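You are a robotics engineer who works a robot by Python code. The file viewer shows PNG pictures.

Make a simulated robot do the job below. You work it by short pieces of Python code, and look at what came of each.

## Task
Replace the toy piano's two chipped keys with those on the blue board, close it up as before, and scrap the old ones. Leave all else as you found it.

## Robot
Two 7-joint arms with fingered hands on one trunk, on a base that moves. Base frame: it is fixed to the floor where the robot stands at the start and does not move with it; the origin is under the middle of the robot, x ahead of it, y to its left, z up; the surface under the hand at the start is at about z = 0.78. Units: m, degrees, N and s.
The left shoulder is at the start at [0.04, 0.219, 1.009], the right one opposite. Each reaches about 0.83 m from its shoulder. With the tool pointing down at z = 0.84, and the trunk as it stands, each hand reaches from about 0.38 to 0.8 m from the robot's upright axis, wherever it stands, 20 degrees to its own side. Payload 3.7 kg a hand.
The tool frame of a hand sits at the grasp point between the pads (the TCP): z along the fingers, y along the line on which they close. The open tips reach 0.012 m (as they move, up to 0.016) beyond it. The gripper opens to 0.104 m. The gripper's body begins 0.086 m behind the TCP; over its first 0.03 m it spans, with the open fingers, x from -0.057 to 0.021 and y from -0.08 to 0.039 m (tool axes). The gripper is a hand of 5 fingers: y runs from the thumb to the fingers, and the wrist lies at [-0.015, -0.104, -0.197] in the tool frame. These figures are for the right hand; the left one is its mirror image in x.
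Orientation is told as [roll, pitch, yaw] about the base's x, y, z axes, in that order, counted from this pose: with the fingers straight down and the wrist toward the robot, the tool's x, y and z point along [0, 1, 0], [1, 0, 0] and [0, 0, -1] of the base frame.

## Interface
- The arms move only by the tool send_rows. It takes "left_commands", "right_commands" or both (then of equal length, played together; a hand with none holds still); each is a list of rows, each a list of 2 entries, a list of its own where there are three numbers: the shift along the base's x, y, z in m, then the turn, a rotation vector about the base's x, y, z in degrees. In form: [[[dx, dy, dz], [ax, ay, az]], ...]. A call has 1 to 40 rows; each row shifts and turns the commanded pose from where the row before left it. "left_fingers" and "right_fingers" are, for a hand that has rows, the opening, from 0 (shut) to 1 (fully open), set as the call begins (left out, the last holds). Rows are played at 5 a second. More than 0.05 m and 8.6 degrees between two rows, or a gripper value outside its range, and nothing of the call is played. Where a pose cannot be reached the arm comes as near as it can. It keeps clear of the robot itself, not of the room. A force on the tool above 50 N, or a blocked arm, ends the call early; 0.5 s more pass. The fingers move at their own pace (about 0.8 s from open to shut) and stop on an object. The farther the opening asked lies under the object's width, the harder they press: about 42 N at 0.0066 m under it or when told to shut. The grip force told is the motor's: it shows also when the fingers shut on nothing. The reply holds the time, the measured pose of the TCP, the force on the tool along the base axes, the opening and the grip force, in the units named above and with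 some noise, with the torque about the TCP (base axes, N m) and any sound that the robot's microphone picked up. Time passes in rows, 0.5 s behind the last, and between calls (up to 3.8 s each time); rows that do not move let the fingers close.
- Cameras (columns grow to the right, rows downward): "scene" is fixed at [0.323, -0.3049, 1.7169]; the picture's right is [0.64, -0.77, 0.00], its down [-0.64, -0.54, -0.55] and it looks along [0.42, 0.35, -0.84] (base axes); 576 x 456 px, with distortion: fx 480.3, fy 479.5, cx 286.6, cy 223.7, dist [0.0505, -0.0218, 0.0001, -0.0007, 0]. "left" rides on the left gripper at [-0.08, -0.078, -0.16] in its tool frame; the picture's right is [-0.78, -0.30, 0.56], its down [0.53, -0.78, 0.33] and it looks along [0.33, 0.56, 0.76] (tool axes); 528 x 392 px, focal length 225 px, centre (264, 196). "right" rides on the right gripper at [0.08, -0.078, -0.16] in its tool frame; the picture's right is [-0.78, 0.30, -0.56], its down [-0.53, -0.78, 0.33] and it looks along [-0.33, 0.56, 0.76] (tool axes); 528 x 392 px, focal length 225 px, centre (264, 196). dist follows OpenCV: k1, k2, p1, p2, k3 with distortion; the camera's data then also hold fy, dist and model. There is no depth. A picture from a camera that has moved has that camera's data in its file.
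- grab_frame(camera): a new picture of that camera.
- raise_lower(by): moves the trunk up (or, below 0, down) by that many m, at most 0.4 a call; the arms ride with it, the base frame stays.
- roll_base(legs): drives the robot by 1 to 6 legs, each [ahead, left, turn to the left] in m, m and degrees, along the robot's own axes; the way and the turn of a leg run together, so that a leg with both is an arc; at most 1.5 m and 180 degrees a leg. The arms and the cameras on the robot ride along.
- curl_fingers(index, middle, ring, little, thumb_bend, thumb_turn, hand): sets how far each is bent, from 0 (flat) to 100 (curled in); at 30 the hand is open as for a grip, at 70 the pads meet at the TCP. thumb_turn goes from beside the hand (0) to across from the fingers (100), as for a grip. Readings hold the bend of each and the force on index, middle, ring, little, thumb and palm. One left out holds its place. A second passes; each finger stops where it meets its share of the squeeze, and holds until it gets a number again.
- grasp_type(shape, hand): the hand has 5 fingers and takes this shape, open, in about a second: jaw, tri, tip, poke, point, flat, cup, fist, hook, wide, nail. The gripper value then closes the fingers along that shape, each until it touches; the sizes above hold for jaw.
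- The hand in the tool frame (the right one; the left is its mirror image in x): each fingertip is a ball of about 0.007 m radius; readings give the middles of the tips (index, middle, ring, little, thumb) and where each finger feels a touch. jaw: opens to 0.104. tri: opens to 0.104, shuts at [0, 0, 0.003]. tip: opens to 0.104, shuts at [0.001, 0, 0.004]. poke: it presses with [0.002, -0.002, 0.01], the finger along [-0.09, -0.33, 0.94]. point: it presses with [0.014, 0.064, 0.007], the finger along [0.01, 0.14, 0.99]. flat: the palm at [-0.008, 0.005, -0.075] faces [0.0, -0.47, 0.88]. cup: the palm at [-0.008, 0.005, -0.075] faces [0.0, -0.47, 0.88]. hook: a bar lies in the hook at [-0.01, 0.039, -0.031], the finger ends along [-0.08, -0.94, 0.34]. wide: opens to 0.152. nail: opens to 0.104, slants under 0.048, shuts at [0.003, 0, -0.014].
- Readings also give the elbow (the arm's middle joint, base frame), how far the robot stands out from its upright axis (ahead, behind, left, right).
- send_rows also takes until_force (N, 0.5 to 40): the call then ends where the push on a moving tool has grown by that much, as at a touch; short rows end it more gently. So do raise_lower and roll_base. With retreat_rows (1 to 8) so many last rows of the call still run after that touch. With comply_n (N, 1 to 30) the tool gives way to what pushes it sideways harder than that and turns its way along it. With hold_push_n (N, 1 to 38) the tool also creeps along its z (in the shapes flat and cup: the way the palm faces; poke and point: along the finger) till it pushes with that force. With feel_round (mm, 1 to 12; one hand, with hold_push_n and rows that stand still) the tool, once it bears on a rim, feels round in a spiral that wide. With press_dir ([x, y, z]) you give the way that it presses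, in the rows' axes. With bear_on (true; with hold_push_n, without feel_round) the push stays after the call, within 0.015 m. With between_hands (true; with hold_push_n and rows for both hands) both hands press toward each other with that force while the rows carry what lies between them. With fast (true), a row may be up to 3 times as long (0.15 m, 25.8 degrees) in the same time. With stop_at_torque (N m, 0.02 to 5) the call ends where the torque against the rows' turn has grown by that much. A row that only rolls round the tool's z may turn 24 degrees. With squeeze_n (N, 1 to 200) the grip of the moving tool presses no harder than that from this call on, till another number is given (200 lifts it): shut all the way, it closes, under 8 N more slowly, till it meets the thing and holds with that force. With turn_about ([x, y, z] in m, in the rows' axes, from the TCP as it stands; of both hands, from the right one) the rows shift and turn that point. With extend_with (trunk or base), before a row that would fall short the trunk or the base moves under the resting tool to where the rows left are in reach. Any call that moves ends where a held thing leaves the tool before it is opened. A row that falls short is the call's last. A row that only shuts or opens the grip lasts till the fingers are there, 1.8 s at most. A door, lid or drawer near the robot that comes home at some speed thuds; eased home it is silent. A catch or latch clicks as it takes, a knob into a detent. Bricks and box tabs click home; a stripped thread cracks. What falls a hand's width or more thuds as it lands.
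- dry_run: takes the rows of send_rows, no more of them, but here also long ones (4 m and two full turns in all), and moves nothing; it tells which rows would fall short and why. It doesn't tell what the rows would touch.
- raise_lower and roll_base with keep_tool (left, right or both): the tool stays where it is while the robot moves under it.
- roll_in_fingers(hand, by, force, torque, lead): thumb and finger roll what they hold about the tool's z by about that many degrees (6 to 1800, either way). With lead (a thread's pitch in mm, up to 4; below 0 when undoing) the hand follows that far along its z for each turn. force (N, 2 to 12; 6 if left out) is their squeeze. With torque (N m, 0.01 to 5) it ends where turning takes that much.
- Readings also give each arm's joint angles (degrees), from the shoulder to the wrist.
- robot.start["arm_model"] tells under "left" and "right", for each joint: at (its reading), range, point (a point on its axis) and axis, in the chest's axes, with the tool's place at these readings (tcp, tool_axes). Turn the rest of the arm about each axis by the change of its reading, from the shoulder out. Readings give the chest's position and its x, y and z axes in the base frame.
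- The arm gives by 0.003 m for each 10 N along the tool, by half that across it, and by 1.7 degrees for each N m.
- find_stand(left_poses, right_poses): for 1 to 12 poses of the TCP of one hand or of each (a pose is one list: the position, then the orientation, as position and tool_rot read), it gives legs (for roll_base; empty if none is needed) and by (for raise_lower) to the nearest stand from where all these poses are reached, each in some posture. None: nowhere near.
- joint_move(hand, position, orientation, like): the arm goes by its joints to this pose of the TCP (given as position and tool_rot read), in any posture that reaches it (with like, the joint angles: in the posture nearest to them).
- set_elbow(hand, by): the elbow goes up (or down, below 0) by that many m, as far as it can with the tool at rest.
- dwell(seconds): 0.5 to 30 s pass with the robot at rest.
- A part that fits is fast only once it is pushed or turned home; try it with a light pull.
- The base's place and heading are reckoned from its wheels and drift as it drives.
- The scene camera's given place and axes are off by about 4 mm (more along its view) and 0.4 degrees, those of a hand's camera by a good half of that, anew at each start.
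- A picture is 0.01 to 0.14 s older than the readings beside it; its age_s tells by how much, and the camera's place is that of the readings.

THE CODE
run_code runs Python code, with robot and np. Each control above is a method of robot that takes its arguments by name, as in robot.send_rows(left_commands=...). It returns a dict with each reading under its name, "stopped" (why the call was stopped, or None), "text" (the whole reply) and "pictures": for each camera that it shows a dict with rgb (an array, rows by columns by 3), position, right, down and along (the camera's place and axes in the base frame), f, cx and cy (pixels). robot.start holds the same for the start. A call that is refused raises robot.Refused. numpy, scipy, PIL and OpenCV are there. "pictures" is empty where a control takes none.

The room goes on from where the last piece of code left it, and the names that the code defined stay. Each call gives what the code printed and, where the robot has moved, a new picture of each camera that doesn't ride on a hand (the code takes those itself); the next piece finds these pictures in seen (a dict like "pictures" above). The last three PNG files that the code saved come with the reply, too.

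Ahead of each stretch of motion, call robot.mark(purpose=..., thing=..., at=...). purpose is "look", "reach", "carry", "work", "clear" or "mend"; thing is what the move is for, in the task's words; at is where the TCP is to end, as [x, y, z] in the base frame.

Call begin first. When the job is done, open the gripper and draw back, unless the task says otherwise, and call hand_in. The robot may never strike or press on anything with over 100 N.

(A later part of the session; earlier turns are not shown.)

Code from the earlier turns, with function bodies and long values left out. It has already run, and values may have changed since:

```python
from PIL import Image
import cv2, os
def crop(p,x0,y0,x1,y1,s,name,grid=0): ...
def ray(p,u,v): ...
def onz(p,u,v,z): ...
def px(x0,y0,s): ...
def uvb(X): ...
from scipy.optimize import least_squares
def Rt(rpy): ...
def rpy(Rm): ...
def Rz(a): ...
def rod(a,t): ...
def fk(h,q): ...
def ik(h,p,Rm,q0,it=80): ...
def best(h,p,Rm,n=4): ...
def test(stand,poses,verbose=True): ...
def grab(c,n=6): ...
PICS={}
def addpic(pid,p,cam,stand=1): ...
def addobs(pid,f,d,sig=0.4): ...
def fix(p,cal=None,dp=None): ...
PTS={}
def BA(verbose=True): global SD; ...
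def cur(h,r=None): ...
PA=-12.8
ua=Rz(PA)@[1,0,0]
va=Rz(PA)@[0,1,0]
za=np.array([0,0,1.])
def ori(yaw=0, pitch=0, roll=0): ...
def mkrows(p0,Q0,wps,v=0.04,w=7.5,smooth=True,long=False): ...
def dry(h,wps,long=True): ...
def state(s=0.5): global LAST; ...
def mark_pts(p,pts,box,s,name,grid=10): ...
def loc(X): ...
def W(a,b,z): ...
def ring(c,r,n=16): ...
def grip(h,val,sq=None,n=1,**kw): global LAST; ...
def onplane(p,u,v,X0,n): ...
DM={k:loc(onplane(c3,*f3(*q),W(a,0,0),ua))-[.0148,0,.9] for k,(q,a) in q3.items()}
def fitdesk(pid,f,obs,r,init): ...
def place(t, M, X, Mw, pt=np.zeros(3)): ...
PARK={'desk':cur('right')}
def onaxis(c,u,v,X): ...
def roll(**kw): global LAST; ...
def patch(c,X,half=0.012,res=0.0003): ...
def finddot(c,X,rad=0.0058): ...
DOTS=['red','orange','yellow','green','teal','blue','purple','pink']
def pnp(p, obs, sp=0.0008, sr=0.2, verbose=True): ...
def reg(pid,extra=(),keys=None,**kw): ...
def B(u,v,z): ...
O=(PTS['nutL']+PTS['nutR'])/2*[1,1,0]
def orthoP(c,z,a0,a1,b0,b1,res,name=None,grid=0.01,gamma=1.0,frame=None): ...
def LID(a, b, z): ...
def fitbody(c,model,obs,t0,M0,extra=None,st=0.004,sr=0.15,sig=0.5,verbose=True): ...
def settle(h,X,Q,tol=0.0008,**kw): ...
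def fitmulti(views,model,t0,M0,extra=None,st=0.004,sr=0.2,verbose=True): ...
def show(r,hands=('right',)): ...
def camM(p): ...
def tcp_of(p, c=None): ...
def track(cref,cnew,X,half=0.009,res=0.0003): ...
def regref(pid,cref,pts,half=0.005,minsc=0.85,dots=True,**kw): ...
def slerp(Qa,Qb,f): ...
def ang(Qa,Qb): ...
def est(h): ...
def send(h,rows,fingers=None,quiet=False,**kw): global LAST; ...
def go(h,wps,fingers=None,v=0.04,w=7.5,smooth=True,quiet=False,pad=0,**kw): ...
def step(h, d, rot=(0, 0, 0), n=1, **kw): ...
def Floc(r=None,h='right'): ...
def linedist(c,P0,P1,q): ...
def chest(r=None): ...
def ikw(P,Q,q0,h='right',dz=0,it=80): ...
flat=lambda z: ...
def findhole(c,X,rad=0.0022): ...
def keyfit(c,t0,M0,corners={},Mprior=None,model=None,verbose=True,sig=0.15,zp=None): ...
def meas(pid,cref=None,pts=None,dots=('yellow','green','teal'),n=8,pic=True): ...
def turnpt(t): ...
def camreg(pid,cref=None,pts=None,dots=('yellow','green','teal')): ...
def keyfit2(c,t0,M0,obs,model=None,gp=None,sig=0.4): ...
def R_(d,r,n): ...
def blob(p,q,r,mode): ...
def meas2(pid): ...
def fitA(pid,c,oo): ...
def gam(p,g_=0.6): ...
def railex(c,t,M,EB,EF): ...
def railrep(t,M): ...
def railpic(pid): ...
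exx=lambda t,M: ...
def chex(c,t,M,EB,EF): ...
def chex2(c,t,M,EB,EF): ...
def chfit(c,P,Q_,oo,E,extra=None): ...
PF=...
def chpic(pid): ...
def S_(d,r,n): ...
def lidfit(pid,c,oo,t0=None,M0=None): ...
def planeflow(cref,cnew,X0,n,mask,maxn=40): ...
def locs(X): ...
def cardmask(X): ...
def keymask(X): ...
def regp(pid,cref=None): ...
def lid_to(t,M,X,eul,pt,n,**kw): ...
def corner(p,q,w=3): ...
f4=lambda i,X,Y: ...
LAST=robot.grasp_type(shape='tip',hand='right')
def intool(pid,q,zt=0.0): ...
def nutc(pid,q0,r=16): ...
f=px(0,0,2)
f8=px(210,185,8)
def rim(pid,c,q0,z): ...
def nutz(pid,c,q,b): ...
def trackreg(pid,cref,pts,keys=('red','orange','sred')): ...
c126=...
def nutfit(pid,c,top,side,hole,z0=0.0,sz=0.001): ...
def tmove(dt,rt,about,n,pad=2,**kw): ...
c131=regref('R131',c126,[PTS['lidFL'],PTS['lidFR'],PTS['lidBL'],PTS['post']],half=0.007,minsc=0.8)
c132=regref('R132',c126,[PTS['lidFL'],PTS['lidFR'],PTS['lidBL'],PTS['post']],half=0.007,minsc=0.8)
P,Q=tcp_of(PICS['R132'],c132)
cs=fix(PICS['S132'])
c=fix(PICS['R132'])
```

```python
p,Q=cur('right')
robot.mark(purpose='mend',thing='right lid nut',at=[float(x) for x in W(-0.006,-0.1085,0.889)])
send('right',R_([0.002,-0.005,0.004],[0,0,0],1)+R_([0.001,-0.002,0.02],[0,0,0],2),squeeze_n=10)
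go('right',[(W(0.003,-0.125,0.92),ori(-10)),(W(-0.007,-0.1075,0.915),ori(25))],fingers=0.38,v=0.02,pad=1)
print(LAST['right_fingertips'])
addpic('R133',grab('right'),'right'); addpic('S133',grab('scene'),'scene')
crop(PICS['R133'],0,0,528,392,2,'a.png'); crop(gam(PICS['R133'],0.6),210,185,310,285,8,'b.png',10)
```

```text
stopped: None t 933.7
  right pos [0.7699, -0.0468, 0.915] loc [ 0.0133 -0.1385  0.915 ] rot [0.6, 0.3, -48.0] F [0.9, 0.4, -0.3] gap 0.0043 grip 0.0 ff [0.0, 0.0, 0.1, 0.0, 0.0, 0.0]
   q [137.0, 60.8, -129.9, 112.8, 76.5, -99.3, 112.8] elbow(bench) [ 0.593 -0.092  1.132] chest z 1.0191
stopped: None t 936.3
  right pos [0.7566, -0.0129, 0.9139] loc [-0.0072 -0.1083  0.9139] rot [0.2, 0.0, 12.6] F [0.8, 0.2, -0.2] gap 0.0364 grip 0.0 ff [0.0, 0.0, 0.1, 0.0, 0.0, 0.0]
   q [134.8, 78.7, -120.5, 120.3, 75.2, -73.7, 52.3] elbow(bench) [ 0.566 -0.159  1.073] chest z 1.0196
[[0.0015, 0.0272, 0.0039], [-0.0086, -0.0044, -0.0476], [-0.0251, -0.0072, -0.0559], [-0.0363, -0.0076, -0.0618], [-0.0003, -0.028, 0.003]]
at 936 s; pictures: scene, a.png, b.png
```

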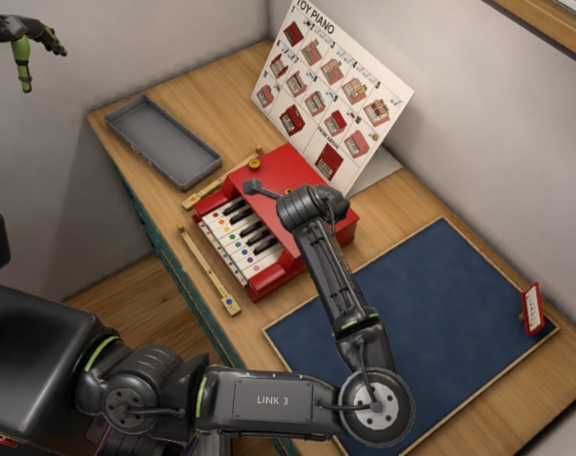

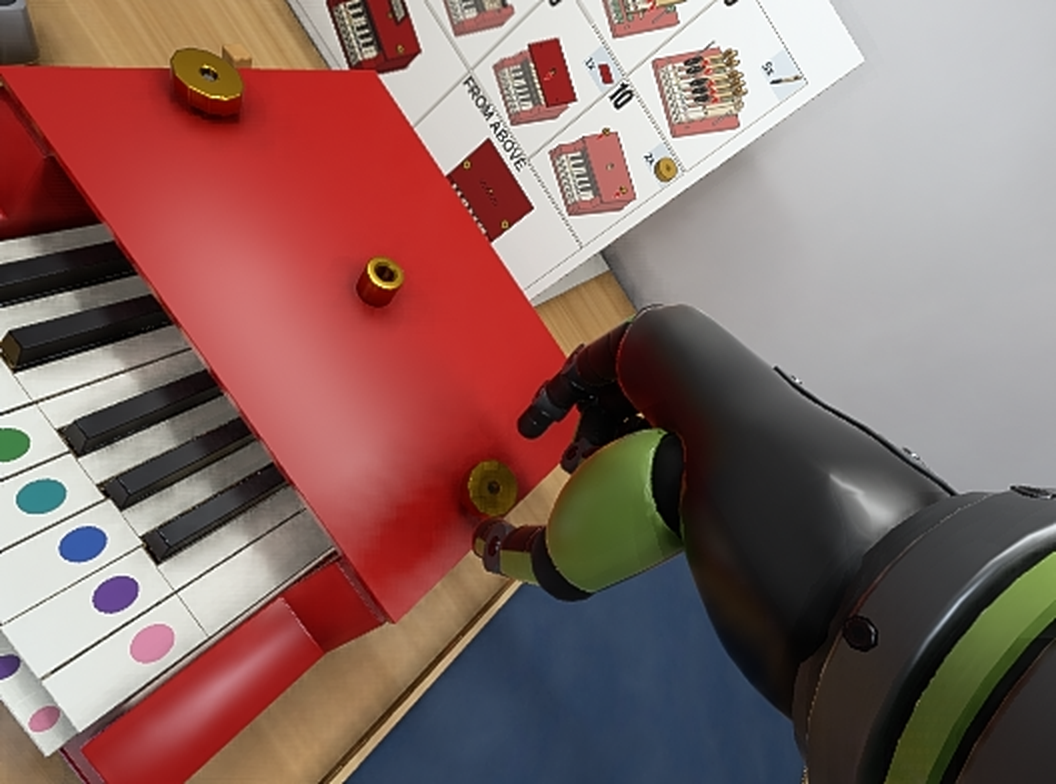

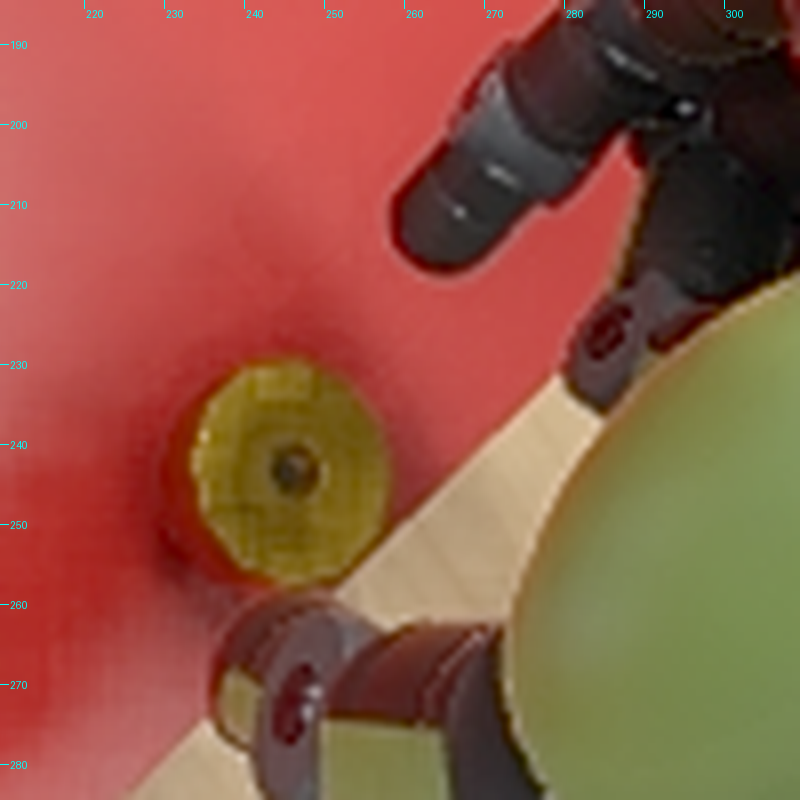

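```python
cs0=fix(PICS['S125']); cs=fix(PICS['S133'])
A_=[];B_=[]
for k in DOTS+['nutL','lidFL','lidFR','lidBL','baseFR','baseFL','cheekRfr','cheekLfl']:
    X=PTS[k]; Xg=O+Rz(-1.3)@(X-O)+(-0.0035*ua+0.0025*va)
    a,ok,_,_=patch(cs0,X,0.011,0.0004); b,ok2,_,_=patch(cs,Xg,0.015,0.0004)
    m=cv2.matchTemplate(b,a,cv2.TM_CCOEFF_NORMED); _,sc,_,(j,i)=cv2.minMaxLoc(m); n=m.shape[0]//2
    Xn=Xg+[(i-n)*0.0004,(j-n)*0.0004,0]; print(k,round(sc,3),((loc(Xn)-loc(X))*1e3).round(1))
    if sc>0.93: A_.append(X); B_.append(Xn)
A_=np.array(A_);B_=np.array(B_)
s=least_squares(lambda x:((A_-O)@Rz(x[2]).T+O+[x[0],x[1],0]-B_)[:,:2].ravel()*1e3,[0,0,0],loss='soft_l1',f_scale=0.5); print(s.x,np.round(s.fun,1))
PX=s.x.copy()
def NP(X): return O+Rz(PX[2])@(np.array(X)-O)+[PX[0],PX[1],0]
ex=[(NP(PTS['lidFR']),f(393,622),0.5),(NP(PTS['lidBL']),f(375,70),0.5),(NP(PTS['post']),f(385,271),0.4)]
c=fix(PICS['R133'])
for k in ('teal','purple','pink'):
    q=finddot(c,NP(PTS[k]))
    if q is not None: ex.append((NP(PTS[k]),q,0.3))
c133=pnp(PICS['R133'],ex); P,Q=tcp_of(PICS['R133'],c133); print('cam tcp',loc(P),rpy(Q))
def nutz2(c,q,X0):
    d=ray(c,*q); o=c['position']; X0=np.r_[X0[:2],0]
    s=np.linalg.lstsq(np.stack([d,-za],1),X0-o,rcond=None)[0]; X=o+s[0]*d
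    return round(float(s[1]),4),np.round((X-X0)[:2]*1e3,1)
NR=NP(W(0.0003,-0.1125,0.8893)); print(loc(NR),nutz2(c133,f8(294,470),NR),nutz2(c133,f(208,73),NP(PF['stLt'])))
print('nut in tool',Q.T@(onz(c133,*f8(294,470),0.8893)-P))
```

```text
red 0.988 [-1.3  5.8  0. ]
orange 0.987 [-1.6  4.7  0. ]
yellow 0.977 [-2.4  5.8  0. ]
green 0.99 [-2.8  5.5  0. ]
teal 0.992 [-3.4  5.9  0. ]
blue 0.991 [-4.   5.9  0. ]
purple 0.994 [-4.2  6.3  0. ]
pink 0.985 [-4.6  5.6  0. ]
nutL 0.897 [-0.7  2.9  0. ]
lidFL 0.93 [-0.6  2.3  0. ]
lidFR 0.994 [-6.1  4.5  0. ]
lidBL 0.998 [0.1 0.7 0. ]
baseFR 0.968 [-5.5  6.1  0. ]
baseFL 0.986 [0.2 6.7 0. ]
cheekRfr 0.993 [-6.   6.1  0. ]
cheekLfl 0.885 [-1.6  1.6  0. ]
[-0.0023  0.0035 -1.2688] [ 0.1 -0.2  0.1  1.   0.1 -0.2  0.1  0.2  0.1 -0.2  0.2 -0.2 -0.2 -0.6 -0.2  0.2  0.2 -0.2 -0.3 -0.  -0.2  0.6 -0.3 -0.2  0.2  0.2]
pnp n=6 dpos [ 0.6 -0.1 -0.3] drot [-0.06  0.01 -0.12] err [0.8 0.5 0.5 0.8 0.2 0.1]
cam tcp [-0.0072 -0.109   0.9153] [ 0.0973  0.0777 12.7324]
[-0.0052 -0.1096  0.8893] (0.8889, array([-0., -0.])) (0.889, array([-0.1,  0.1]))
nut in tool [-0.0012  0.0014  0.026 ]
at 936 s; pictures: none, as the robot has not moved
```

```python
robot.mark(purpose='work',thing='right lid nut',at=[float(x) for x in NR])
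send('right',S_([0,0,-0.0243],[0,0,0],4)+[[[0,0,0],[0,0,0]]])
grip('right',0,sq=10); print(Floc(),LAST['right_torque'])
addpic('R134',grab('right'),'right'); crop(gam(PICS['R134'],0.6),235,212,290,267,14,'a.png',5)
```

```text
stopped: None t 937.3
  right pos [0.7554, -0.0132, 0.8899] loc [-0.0083 -0.1089  0.8899] rot [0.2, 0.0, 12.5] F [0.4, -0.1, -0.3] gap 0.0364 grip 0.1 ff [0.0, 0.0, 0.0, 0.1, 0.0, 0.1]
   q [131.7, 79.8, -121.7, 121.7, 71.6, -71.1, 54.1] elbow(bench) [ 0.566 -0.16   1.06 ] chest z 1.0196
stopped: None t 938.8
  right pos [0.7556, -0.0131, 0.8898] loc [-0.0081 -0.1088  0.8898] rot [0.2, 0.0, 12.5] F [-0.83, 0.18, 0.2] gap 0.0185 grip 9.8 ff [8.8, 0.0, 0.0, 0.1, 10.7, 0.0]
   q [131.6, 79.8, -121.7, 121.6, 71.6, -71.0, 54.1] elbow(bench) [ 0.566 -0.16   1.06 ] chest z 1.0196
   touch [[-0.0007, 0.0121, 0.0044], None, None, None, [0.0003, -0.0138, 0.0026]]
   tips [[0.0012, 0.0161, 0.0038], [-0.0089, -0.0038, -0.0531], [-0.0252, -0.0074, -0.0612], [-0.0348, -0.0077, -0.0667], [-0.0004, -0.019, 0.0032]]
[-0.85 -0.01  0.2 ] [-0.02, 0.0, 0.0]
at 939 s; pictures: scene, a.png
```

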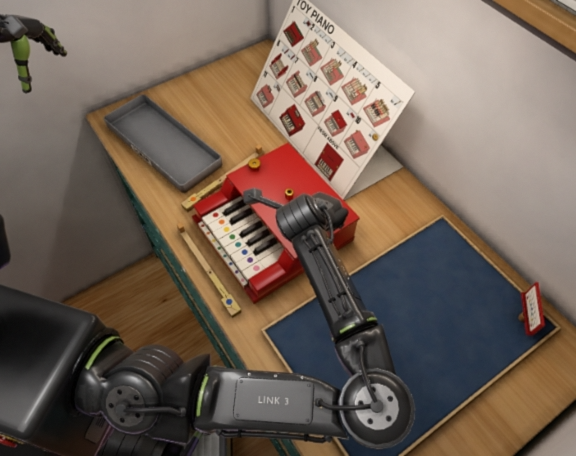

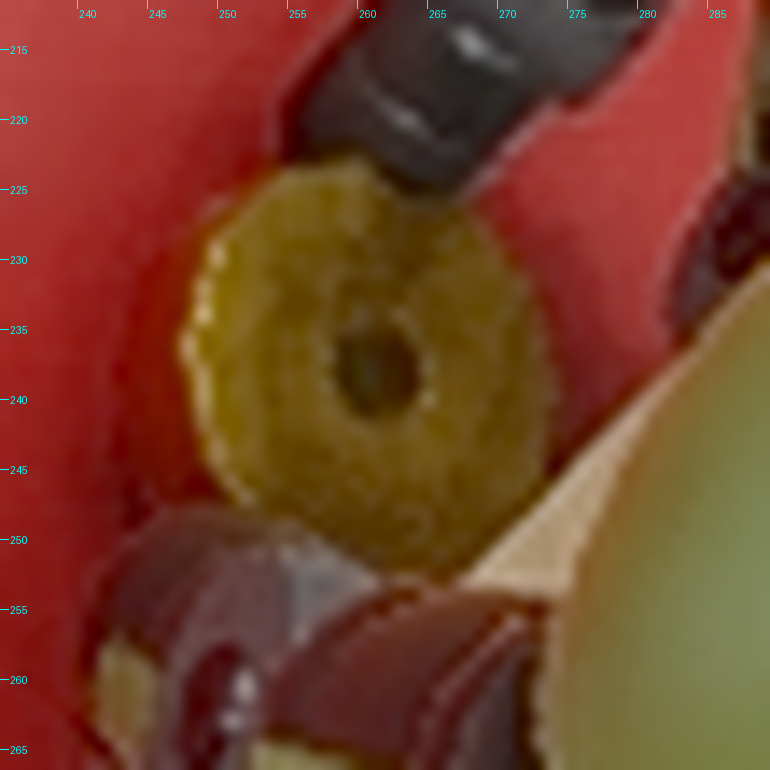

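```python
p,Q=cur('right')
send('right',R_([0,0,0],[0,0,-30],12)+[[[0,0,0],[0,0,0]]]*2,stop_at_torque=0.11,turn_about=[float(x) for x in Q@np.array([0,-0.001,0])]); print(Floc(),LAST['right_torque'],LAST['right_fingertips'])
addpic('R135',grab('right'),'right')
ims=[]
for k in ('R134','R135'):
    c=fix(PICS[k]); X=onz(c,261.3,238,0.8893); L=loc(X)
    ims.append(orthoP(gam(c,0.6),0.8893,L[0]-0.02,L[0]+0.02,L[1]-0.02,L[1]+0.02,0.00007,grid=0.01))
im=Image.new('RGB',(1150,575)); im.paste(ims[0],(0,0)); im.paste(ims[1],(575,0)); im.save('a.png')
```

```text
stopped: stopped in row 12 (right hand): the torque grew by the amount asked; the commanded pose is now the measured one t 942.9
  right pos [0.758, -0.0106, 0.8899] loc [-0.0064 -0.1058  0.8899] rot [0.5, -0.4, -13.3] F [-1.3, 2.9, 0.6] gap 0.0182 grip 10.2 ff [9.5, 0.0, 0.0, 0.0, 8.8, 0.0]
   q [131.2, 70.6, -123.4, 122.9, 66.5, -84.5, 86.5] elbow(bench) [ 0.584 -0.124  1.095] chest z 1.0192
   touch [[-0.0013, 0.0122, 0.0041], None, None, None, [-0.0003, -0.0116, 0.0031]]
[-1.91  2.54  0.6 ] [0.02, -0.05, 0.1] [[0.0017, 0.0159, 0.0043], [-0.0083, -0.0027, -0.0597], [-0.0251, -0.004, -0.0653], [-0.0366, -0.0059, -0.0707], [0.0023, -0.0178, 0.0026]]
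at 943 s; pictures: scene, a.png
```

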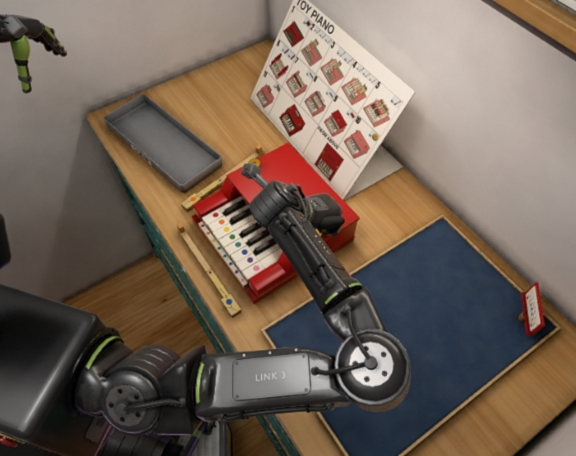

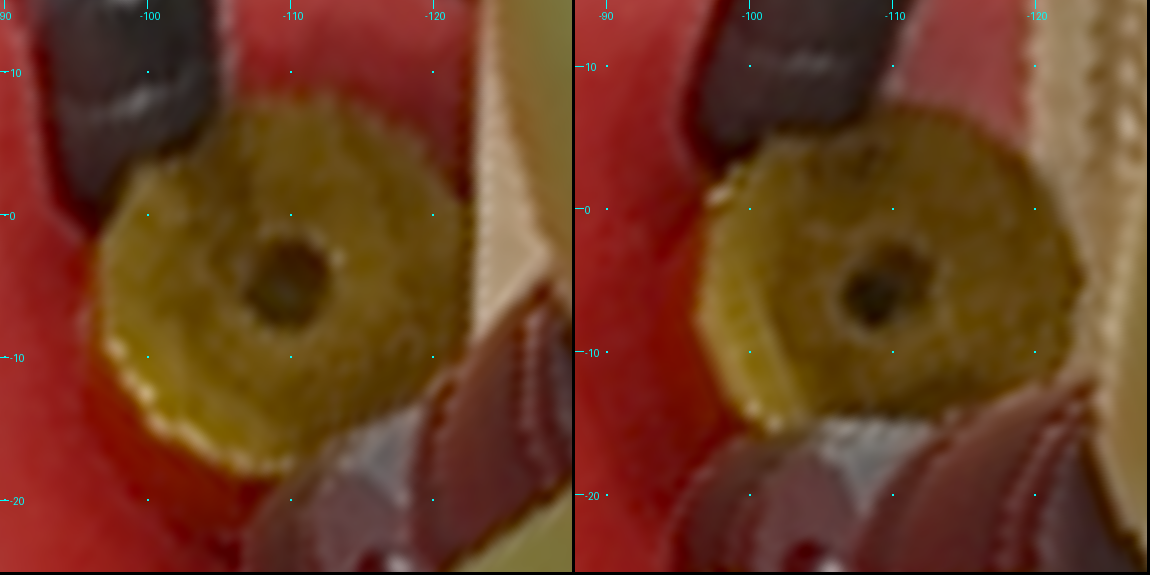

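```python
o=robot.grab_frame(camera='right'); print([k for k in o.keys()])
if 'right_torque' in o:
    T=np.array([robot.grab_frame(camera='right')['right_torque'] for i in range(20)]); print(T.mean(0),T.std(0))
```

```text
['stopped', 'text', 'taken', 'pictures']
at 943 s; pictures: none, as the robot has not moved
```

```python
send('right',R_([-0.0004,0.0006,0],[0,0,-12],6)+[[[0,0,0],[0,0,0]]],stop_at_torque=0.07); print(Floc(),LAST['right_torque'],LAST['right_fingertips'])
addpic('R136',grab('right'),'right')
ims=[]
for k in ('R134','R135','R136'):
    c=fix(PICS[k]); X=onz(c,260.5,238,0.8893); L=loc(X)
    ims.append(orthoP(gam(c,0.6),0.8893,L[0]-0.018,L[0]+0.018,L[1]-0.018,L[1]+0.018,0.00008,grid=0.01))
im=Image.new('RGB',(1360,452))
for i,a in enumerate(ims): im.paste(a,(453*i,0))
im.save('a.png')
```

```text
stopped: None t 945.1
  right pos [0.7596, -0.0092, 0.8895] loc [-0.0051 -0.1041  0.8895] rot [0.7, -0.3, -25.0] F [2.8, 4.1, -1.0] gap 0.0201 grip 9.5 ff [11.4, 0.0, 0.1, 0.1, 7.7, 0.1]
   q [129.4, 66.0, -122.5, 121.5, 67.9, -91.0, 99.2] elbow(bench) [ 0.594 -0.102  1.106] chest z 1.0199
   touch [[0.0003, 0.0118, 0.0027], None, None, None, [0.0004, -0.0108, 0.003]]
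[ 1.82  4.62 -1.  ] [-0.01, 0.03, 0.13] [[0.0008, 0.0139, 0.0031], [-0.0083, -0.0027, -0.0597], [-0.0251, -0.004, -0.0653], [-0.0366, -0.0059, -0.0707], [-0.0005, -0.0173, 0.0024]]
at 945 s; pictures: scene, a.png
```

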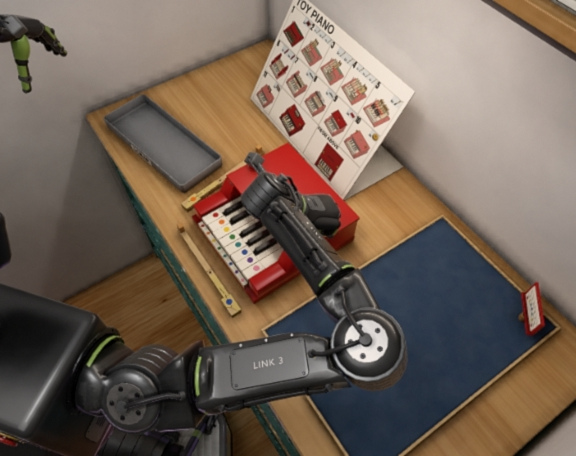

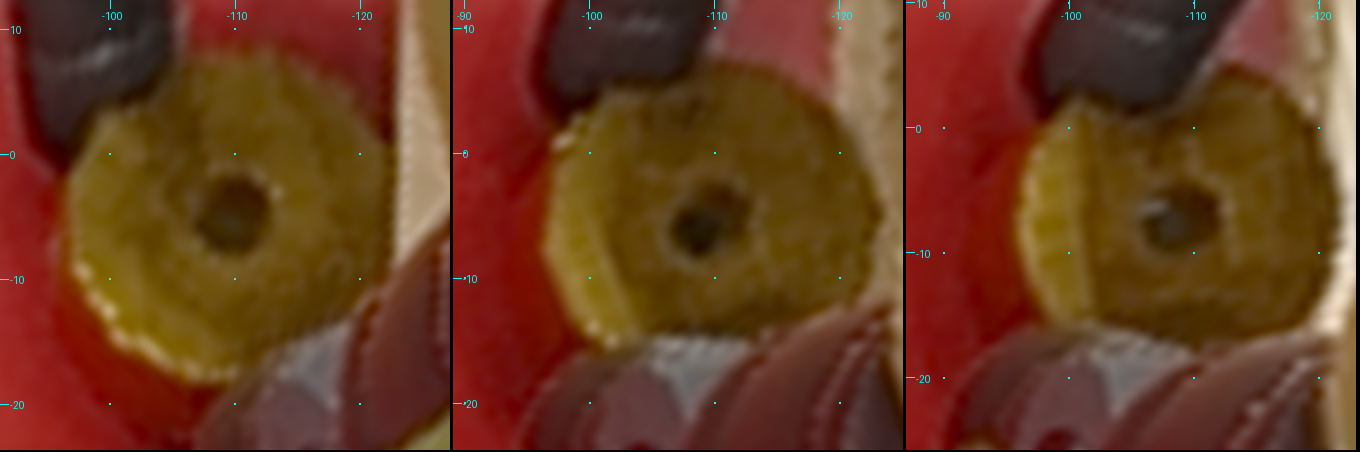

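```python
p,Q=cur('right')
robot.mark(purpose='clear',thing='right lid nut',at=[float(x) for x in p+[0.01,-0.02,0.05]])
grip('right',0.40)
go('right',[(p+[0,0,0.025],Q,0.015),(p+[0.015,-0.03,0.055],Q)],v=0.025)
for k in ['R3','R4','R5','R6','R7']:
    P,Q=tcp_of(PICS[k]); print(k,loc(P).round(4),np.round(rpy(Q),1))
print(DM)
im=Image.new('RGB',(1200,900))
for i,k in enumerate(['R4','R5','R6','R7']):
    im.paste(Image.fromarray(gam(PICS[k],0.7)['rgb']).crop((160,160,360,310)).resize((600,450),Image.LANCZOS),((i%2)*600,(i//2)*450))
im.save('a.png')
print(PARK['desk'][0],loc(PARK['desk'][0]))
```

```text
stopped: None t 947.5
  right pos [0.7598, -0.009, 0.8893] loc [-0.005  -0.1038  0.8893] rot [0.5, -0.4, -24.9] F [-0.19, 0.86, -0.14] gap 0.0427 grip 0.1 ff [0.0, 0.1, 0.0, 0.0, 0.0, 0.1]
   q [129.2, 65.8, -122.4, 121.3, 67.9, -90.8, 99.0] elbow(bench) [ 0.599 -0.102  1.105] chest z 1.0196
   tips [[0.0004, 0.0284, 0.0044], [-0.0092, -0.0038, -0.047], [-0.0253, -0.0068, -0.0563], [-0.0359, -0.0085, -0.0614], [0.0006, -0.0291, 0.0032]]
stopped: None t 948.8
  right pos [0.7745, -0.039, 0.9445] loc [ 0.016  -0.1298  0.9445] rot [0.6, -0.4, -25.3] F [-0.2, -0.3, -0.1] gap 0.0427 grip 0.0 ff [0.0, 0.1, 0.0, 0.0, 0.1, 0.0]
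   q [135.1, 68.4, -118.1, 114.7, 72.5, -95.5, 87.2] elbow(bench) [ 0.588 -0.121  1.103] chest z 1.0119
R3 [ 0.0129 -0.0025  0.9399] [ 15.   -0.  -12.8]
R4 [ 0.0127 -0.0025  0.9762] [ 14.9   0.1 -12.6]
R5 [ 0.2437 -0.4734  0.8922] [ 12.5  -2.  -61.5]
R6 [ 0.2437 -0.4726  0.8532] [ 13.2  -2.3 -61.6]
R7 [ 0.2439 -0.473   0.8964] [ 13.3  -2.7 -61.7]
{'sTL': array([-0.0026,  0.0397,  0.0472]), 'sBL': array([-0.0026,  0.039 ,  0.0052]), 'n1': array([-0.0026,  0.0303,  0.0125]), 'n2': array([-0.0026,  0.0204,  0.0156]), 'n3': array([-0.0026,  0.01  ,  0.0205]), 'tb': array([0.0022, 0.0448, 0.0511]), 'ledge': array([-0.009 ,  0.0452,  0.002 ])}
[ 0.9214 -0.4263  0.8514] [ 0.2451 -0.475   0.8514]
at 949 s; pictures: scene, a.png
```

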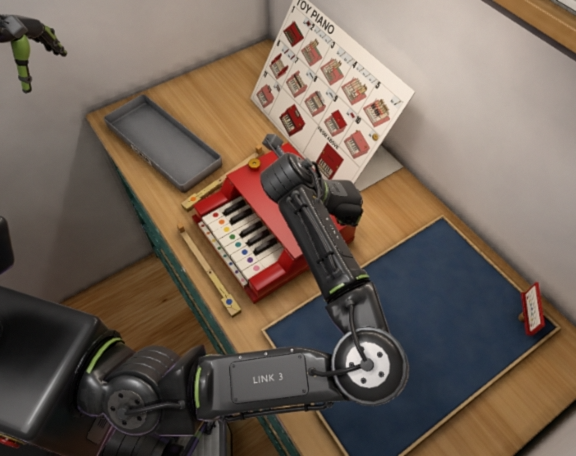

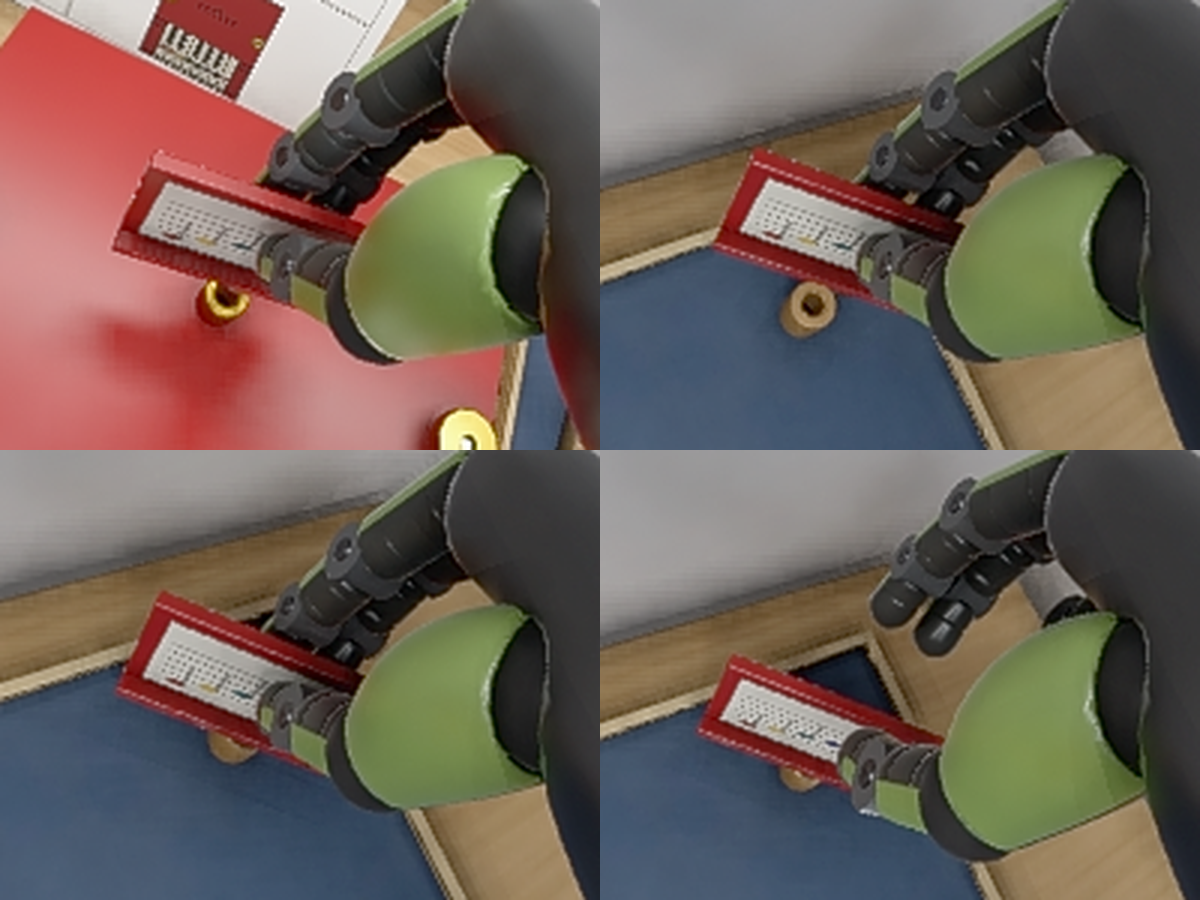

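```python
addpic('S137',grab('scene'),'scene'); cs=fix(PICS['S137'])
crop(PICS['S137'],505,270,565,345,12,'a.png',10)
crop(gam(PICS['R7'],0.7),180,215,290,295,9,'b.png',10)
q0=np.array(LAST['right_joint angles']); cp,CR=chest()
for y,r in ((-45,0),(-45,15),(-45,-10),(-37,0)):
    q,e,m,el=ikw(W(0.2451,-0.473,0.851),ori(y,0,r),q0); print(y,r,np.round(q),np.round(e,3),np.round(m,1),uvb(el))
for y,r in ((0,0),(0,15),(8,0),(-8,0)):
    for z in (0.94,0.975):
        q,e,m,el=ikw(W(0.012,0.003,z),ori(y,0,r),q0); print(y,r,z,np.round(q),np.round(e,3),np.round(m,1),uvb(el))
```

```text
-45 0 [ 93.  64. -81.  23.  55. -67.  43.] 0.0 21.1 [ 0.623 -0.074  1.023]
-45 15 [ 88.  77. -80.  42.  65. -60.  54.] 0.0 40.2 [ 0.587 -0.14   1.013]
-45 -10 [ 95.  51. -95.   3.  63. -66.  34.] 0.01 1.0 [ 0.643 -0.009  1.028]
-37 0 [ 92.  67. -80.  28.  59. -65.  36.] 0.0 25.6 [ 0.616 -0.092  1.02 ]
0 0 0.94 [115.  50. -99. 104.  71. -94.  85.] 0.0 21.2 [ 0.629 -0.014  1.101]
0 0 0.975 [ 120.   49. -100.  101.   74.  -95.   82.] 0.0 19.7 [ 0.623 -0.012  1.12 ]
0 15 0.94 [107.  60. -89. 111.  67. -86.  90.] 0.0 29.3 [ 0.625 -0.06   1.063]
0 15 0.975 [112.  58. -90. 108.  71. -88.  88.] 0.0 27.1 [ 0.623 -0.055  1.081]
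8 0 0.94 [112.  53. -95. 105.  70. -91.  77.] 0.0 24.3 [ 0.63  -0.027  1.089]
8 0 0.975 [117.  51. -96. 102.  74. -92.  74.] 0.0 22.6 [ 0.625 -0.023  1.108]
-8 0 0.94 [ 117.   47. -103.  102.   72.  -97.   93.] 0.0 18.5 [ 0.628 -0.001  1.113]
-8 0 0.975 [ 122.   46. -104.   99.   76.  -98.   90.] 0.0 17.1 [0.621 0.001 1.133]
at 949 s; pictures: a.png, b.png
```

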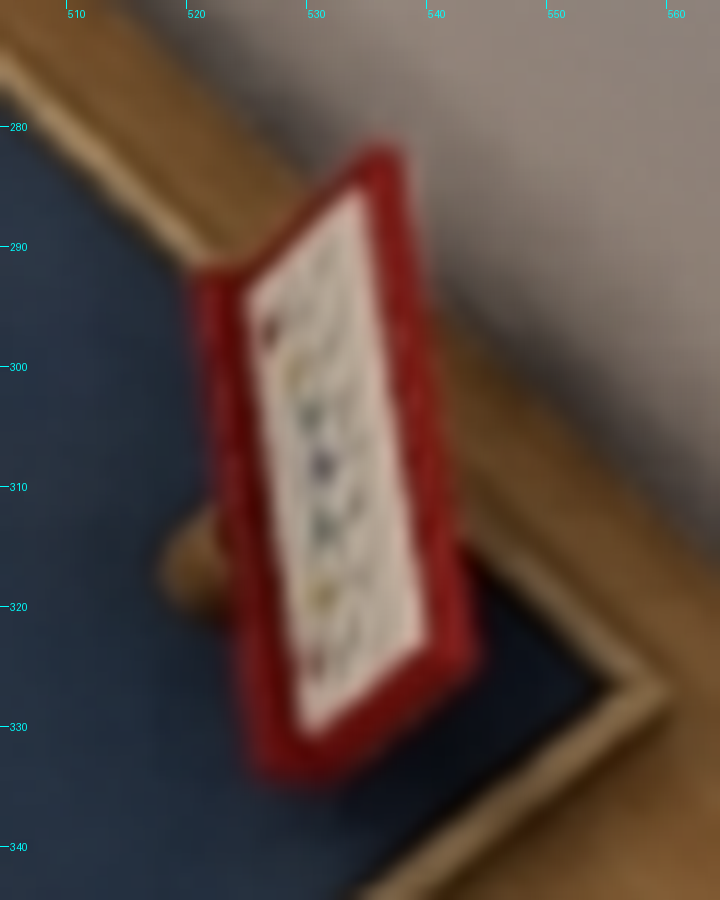

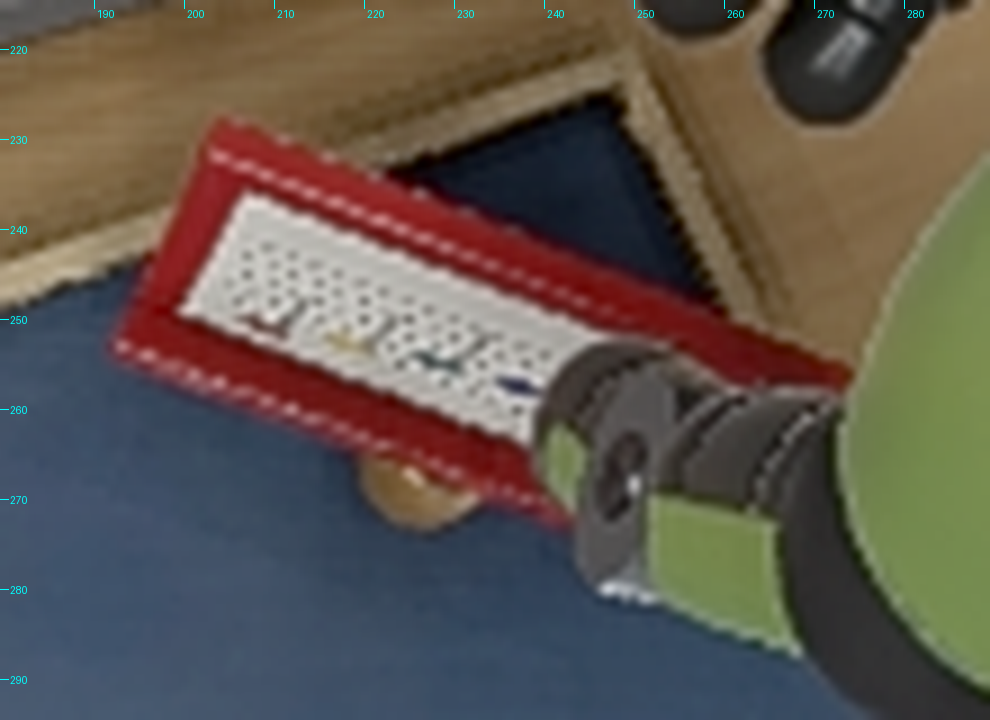

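```python
DM['sTR']=np.array([-0.0026,-0.0397,0.0472]); DM['sBR']=np.array([-0.0026,-0.0395,0.0052]); DM['n4']=np.array([-0.0026,0.0005,0.0216])
g=px(505,270,12); g9=px(180,215,9)
os_={'sTL':g(362,180),'sBL':g(245,295),'sTR':g(430,640),'sBR':g(303,745),'n1':g(268,333)}
or_={'sTL':g9(245,190),'sBL':g9(178,313),'n1':g9(268,323),'n2':g9(350,341),'n3':g9(438,361),'tb':g9(222,118),'ledge':g9(108,348)}
tK,MK=fitmulti([(cs,{k:np.array(v) for k,v in os_.items()},0.5),(fix(PICS['R7']),{k:np.array(v) for k,v in or_.items()},0.5)],DM,W(0.2457,-0.4726,0.812),Rz(PA-45),st=0.006,sr=0.15)
print('grip pt',loc(tK+MK@[0,0,0.040]), 'peg end',loc(tK+MK@[0,0,-0.022]))
```

```text
res/sig [-1.2  0.7 -0.5  0.1 -0.8  1.2  0.2 -0.7 -0.  -1.3 -0.2 -0.4  1.2 -0.1 -0.8 -0.7 -0.2  0.1  0.7 -0.3 -0.2 -0.5  0.2  0.9  0.1 -0.2  0.3  0.1  0.
 -0. ] 
 origin [ 0.2465 -0.4736  0.8138] rot [  0.27   0.64 -45.06] sd [0.4 0.4 1. ] [0.6 0.6 0.5]
grip pt [ 0.2467 -0.4741  0.8538] peg end [ 0.2464 -0.4734  0.7918]
at 949 s; pictures: none, as the robot has not moved
```

```python
Qd=PARK['desk'][1]; Xd=W(0.2458,-0.4748,0.852)
robot.mark(purpose='reach',thing='music desk',at=[float(x) for x in Xd])
LAST=robot.grasp_type(shape='tri',hand='right')
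go('right',[(W(0.20,-0.41,0.93),slerp(cur('right')[1],Qd,0.8)),(Xd+[0,0,0.04],Qd,0.03)],fingers=0.28,v=0.045,pad=1)
addpic('R138',grab('right'),'right'); c=fix(PICS['R138'])
mark_pts(gam(c,0.7),[tK+MK@DM[k] for k in ('sTL','sBL','n1','n2','n3','tb','ledge')],(180,205,290,295),9,'a.png'); print(loc(tcp_of(PICS['R138'])[0]))
```

```text
stopped: None t 953.0
  right pos [0.9221, -0.4265, 0.8918] loc [ 0.2458 -0.475   0.8918] rot [13.4, -2.4, -61.9] F [-0.1, -0.5, -0.8] gap 0.0303 grip 0.0 ff [0.0, 0.1, 0.0, 0.1, 0.1, 0.1]
   q [117.1, 75.1, -116.6, 43.7, 69.2, -61.4, 61.4] elbow(bench) [ 0.587 -0.136  1.052] chest z 1.0152
[ 0.2452 -0.4727  0.8925]
at 953 s; pictures: scene, a.png
```

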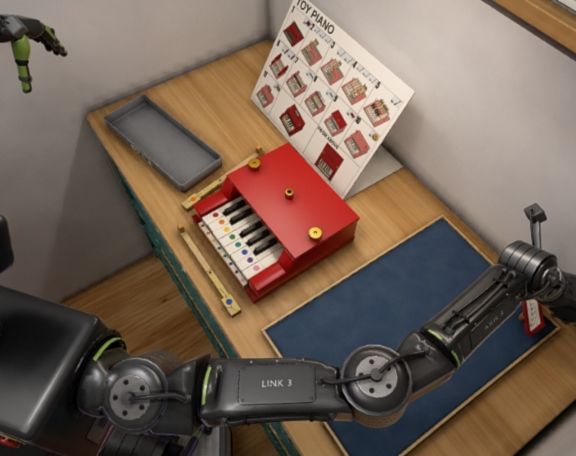

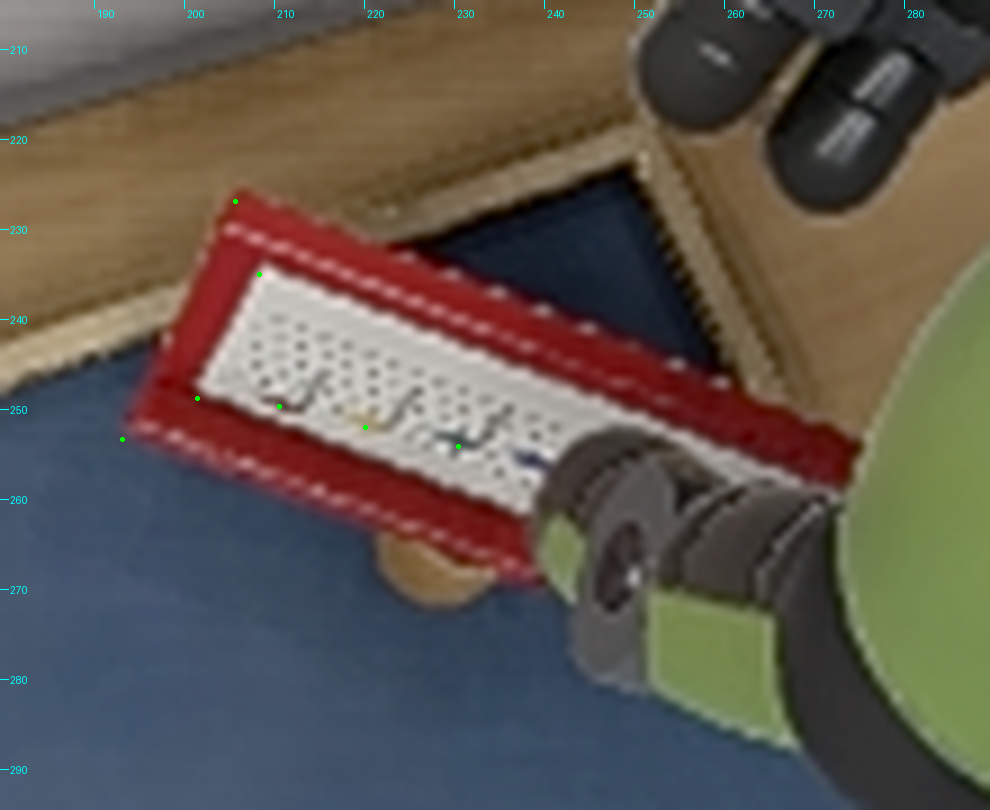

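```python
send('right',S_([0.0005,-0.0008,-0.039],[0,0,0],5)+[[[0,0,0],[0,0,0]]])
grip('right',0,sq=14); print(Floc())
addpic('R139',grab('right'),'right'); crop(gam(PICS['R139'],0.7),190,195,300,285,9,'a.png',10)
robot.mark(purpose='carry',thing='music desk',at=[float(x) for x in NP(W(0.015,0,0.94))])
send('right',R_([0,0,0.012],[0,0,0],3)+S_([0,0,0.025],[0,0,0],3),until_force=12); print(Floc())
addpic('R140',grab('right'),'right'); crop(gam(PICS['R140'],0.7),190,195,300,285,9,'b.png',10)
```

```text
stopped: None t 954.3
  right pos [0.9234, -0.4274, 0.8542] loc [ 0.2473 -0.4756  0.8542] rot [13.5, -2.4, -61.8] F [0.0, 0.3, -0.3] gap 0.0303 grip 0.0 ff [0.1, 0.0, 0.0, 0.0, 0.0, 0.0]
   q [111.1, 76.2, -116.7, 44.9, 70.5, -56.6, 64.5] elbow(bench) [ 0.587 -0.138  1.041] chest z 1.0152
stopped: None t 956.2
  right pos [0.9234, -0.4274, 0.8542] loc [ 0.2473 -0.4756  0.8542] rot [13.4, -2.4, -61.9] F [-0.09, -0.07, 0.06] gap 0.0025 grip 14.0 ff [6.2, 5.9, 0.0, 0.0, 11.9, 0.1]
   q [111.1, 76.2, -116.7, 44.8, 70.5, -56.6, 64.5] elbow(bench) [ 0.587 -0.138  1.041] chest z 1.0152
   touch [[0.0089, -0.0012, 0.0037], [-0.0086, -0.0003, 0.003], None, None, [0.0004, -0.0049, 0.0019]]
   tips [[0.0091, 0.0034, 0.0036], [-0.0091, 0.0046, 0.0035], [-0.0246, -0.007, -0.0613], [-0.0365, -0.0069, -0.0668], [0.0006, -0.0106, 0.0017]]
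[-0.07 -0.09  0.06]
stopped: None t 958.3
  right pos [0.9233, -0.4271, 0.889] loc [ 0.2471 -0.4753  0.889 ] rot [13.4, -2.4, -61.9] F [0.7, -0.2, -0.1] gap 0.0025 grip 14.0 ff [6.1, 6.0, 0.0, 0.0, 12.0, 0.1]
   q [115.2, 75.3, -114.1, 43.4, 68.5, -61.4, 61.2] elbow(bench) [ 0.587 -0.136  1.05 ] chest z 1.0152
   touch [[0.0085, -0.0006, 0.0024], [-0.0089, 0.0001, 0.0036], None, None, [0.0012, -0.0049, 0.0016]]
[ 0.73 -0.04 -0.1 ]
at 958 s; pictures: scene, a.png, b.png
```

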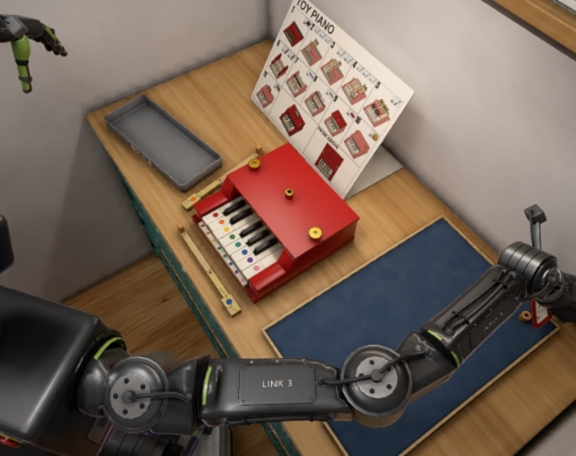

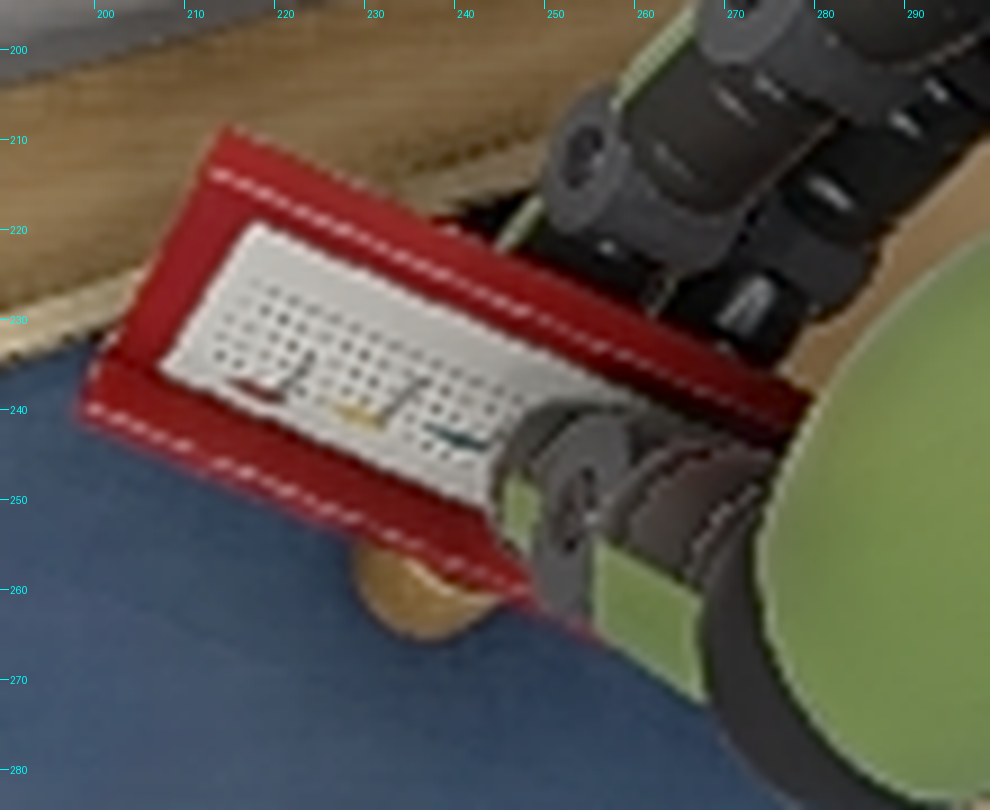

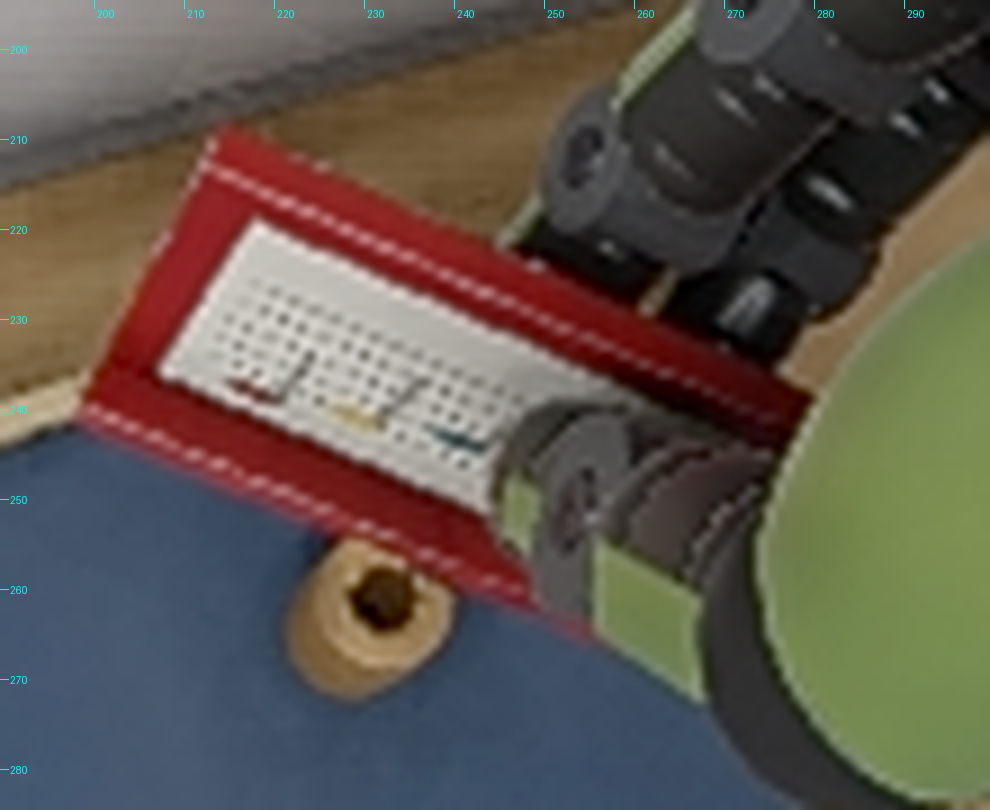

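```python
g9=px(190,195,9)
obs={'sTL':(255,218),'sBL':(158,373),'n1':(255,390),'n2':(357,415),'n3':(457,438),'tb':(222,122),'ledge':(80,410)}
td,Md=fitdesk('R140',g9,obs,LAST,(tK+[0,0,0.035],MK))
P,Q=cur('right'); print('peg end now',loc(P+Q@(td+Md@[0,0,-0.022])),'origin',loc(P+Q@td))
c=fix(PICS['R140']); print('socket top',loc(onz(c,*g9(383,598),0.8072)),'camTCP',loc(tcp_of(PICS['R140'])[0]))
Xp=NP(PTS['post']); Mw=Rz(PA+PX[2])
Ph,Qh=place(td,Md,np.r_[Xp[:2],0.900+0.034],Mw); print(loc(Ph),rpy(Qh))
go('right',[(P+[-0.003,0.01,0.04],Q),(W(0.12,-0.22,0.975),slerp(Q,Qh,0.55)),(Ph+W(0.005,-0.03,0.012)-W(0,0,0),Qh),(Ph,Qh,0.02)],v=0.042,pad=2)
addpic('R141',grab('right'),'right'); crop(gam(PICS['R141'],0.7),190,195,300,285,9,'a.png',10); crop(PICS['R141'],0,0,528,392,2,'b.png')
```

```text
res [-1.3 -1.2  1.4  0.3  0.4 -1.5 -1.2 -0.6  0.5  0.   1.4  1.4 -1.   1.3 -0.4  0.5  0.3 -0.   0.2 -0.6  0.  -0.1 -0.3]
shift [-0.      0.001  -0.0023] rot [  1.1469   0.2115 -47.3294]
peg end now [ 0.2466 -0.4723  0.8245] origin [ 0.2463 -0.4727  0.8465]
socket top [ 0.2468 -0.4712  0.8072] camTCP [ 0.2446 -0.4722  0.8894]
[0.0145 0.0024 0.9765] [ 12.2589  -2.6463 -15.7871]
stopped: None t 962.8
  right pos [0.8039, 0.0884, 0.9782] loc [0.0165 0.0009 0.9782] rot [12.2, -2.5, -15.6] F [-0.03, 0.16, -0.34] gap 0.0025 grip 14.0 ff [6.5, 5.7, 0.0, 0.0, 12.2, 0.0]
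   q [125.3, 55.4, -105.6, 107.5, 73.4, -85.2, 91.7] elbow(bench) [ 0.609 -0.054  1.117] chest z 1.0088
   touch [[0.0091, 0.0007, 0.0031], [-0.0081, -0.0002, 0.0036], None, None, [0.0014, -0.0054, 0.0015]]
at 963 s; pictures: scene, a.png, b.png
```

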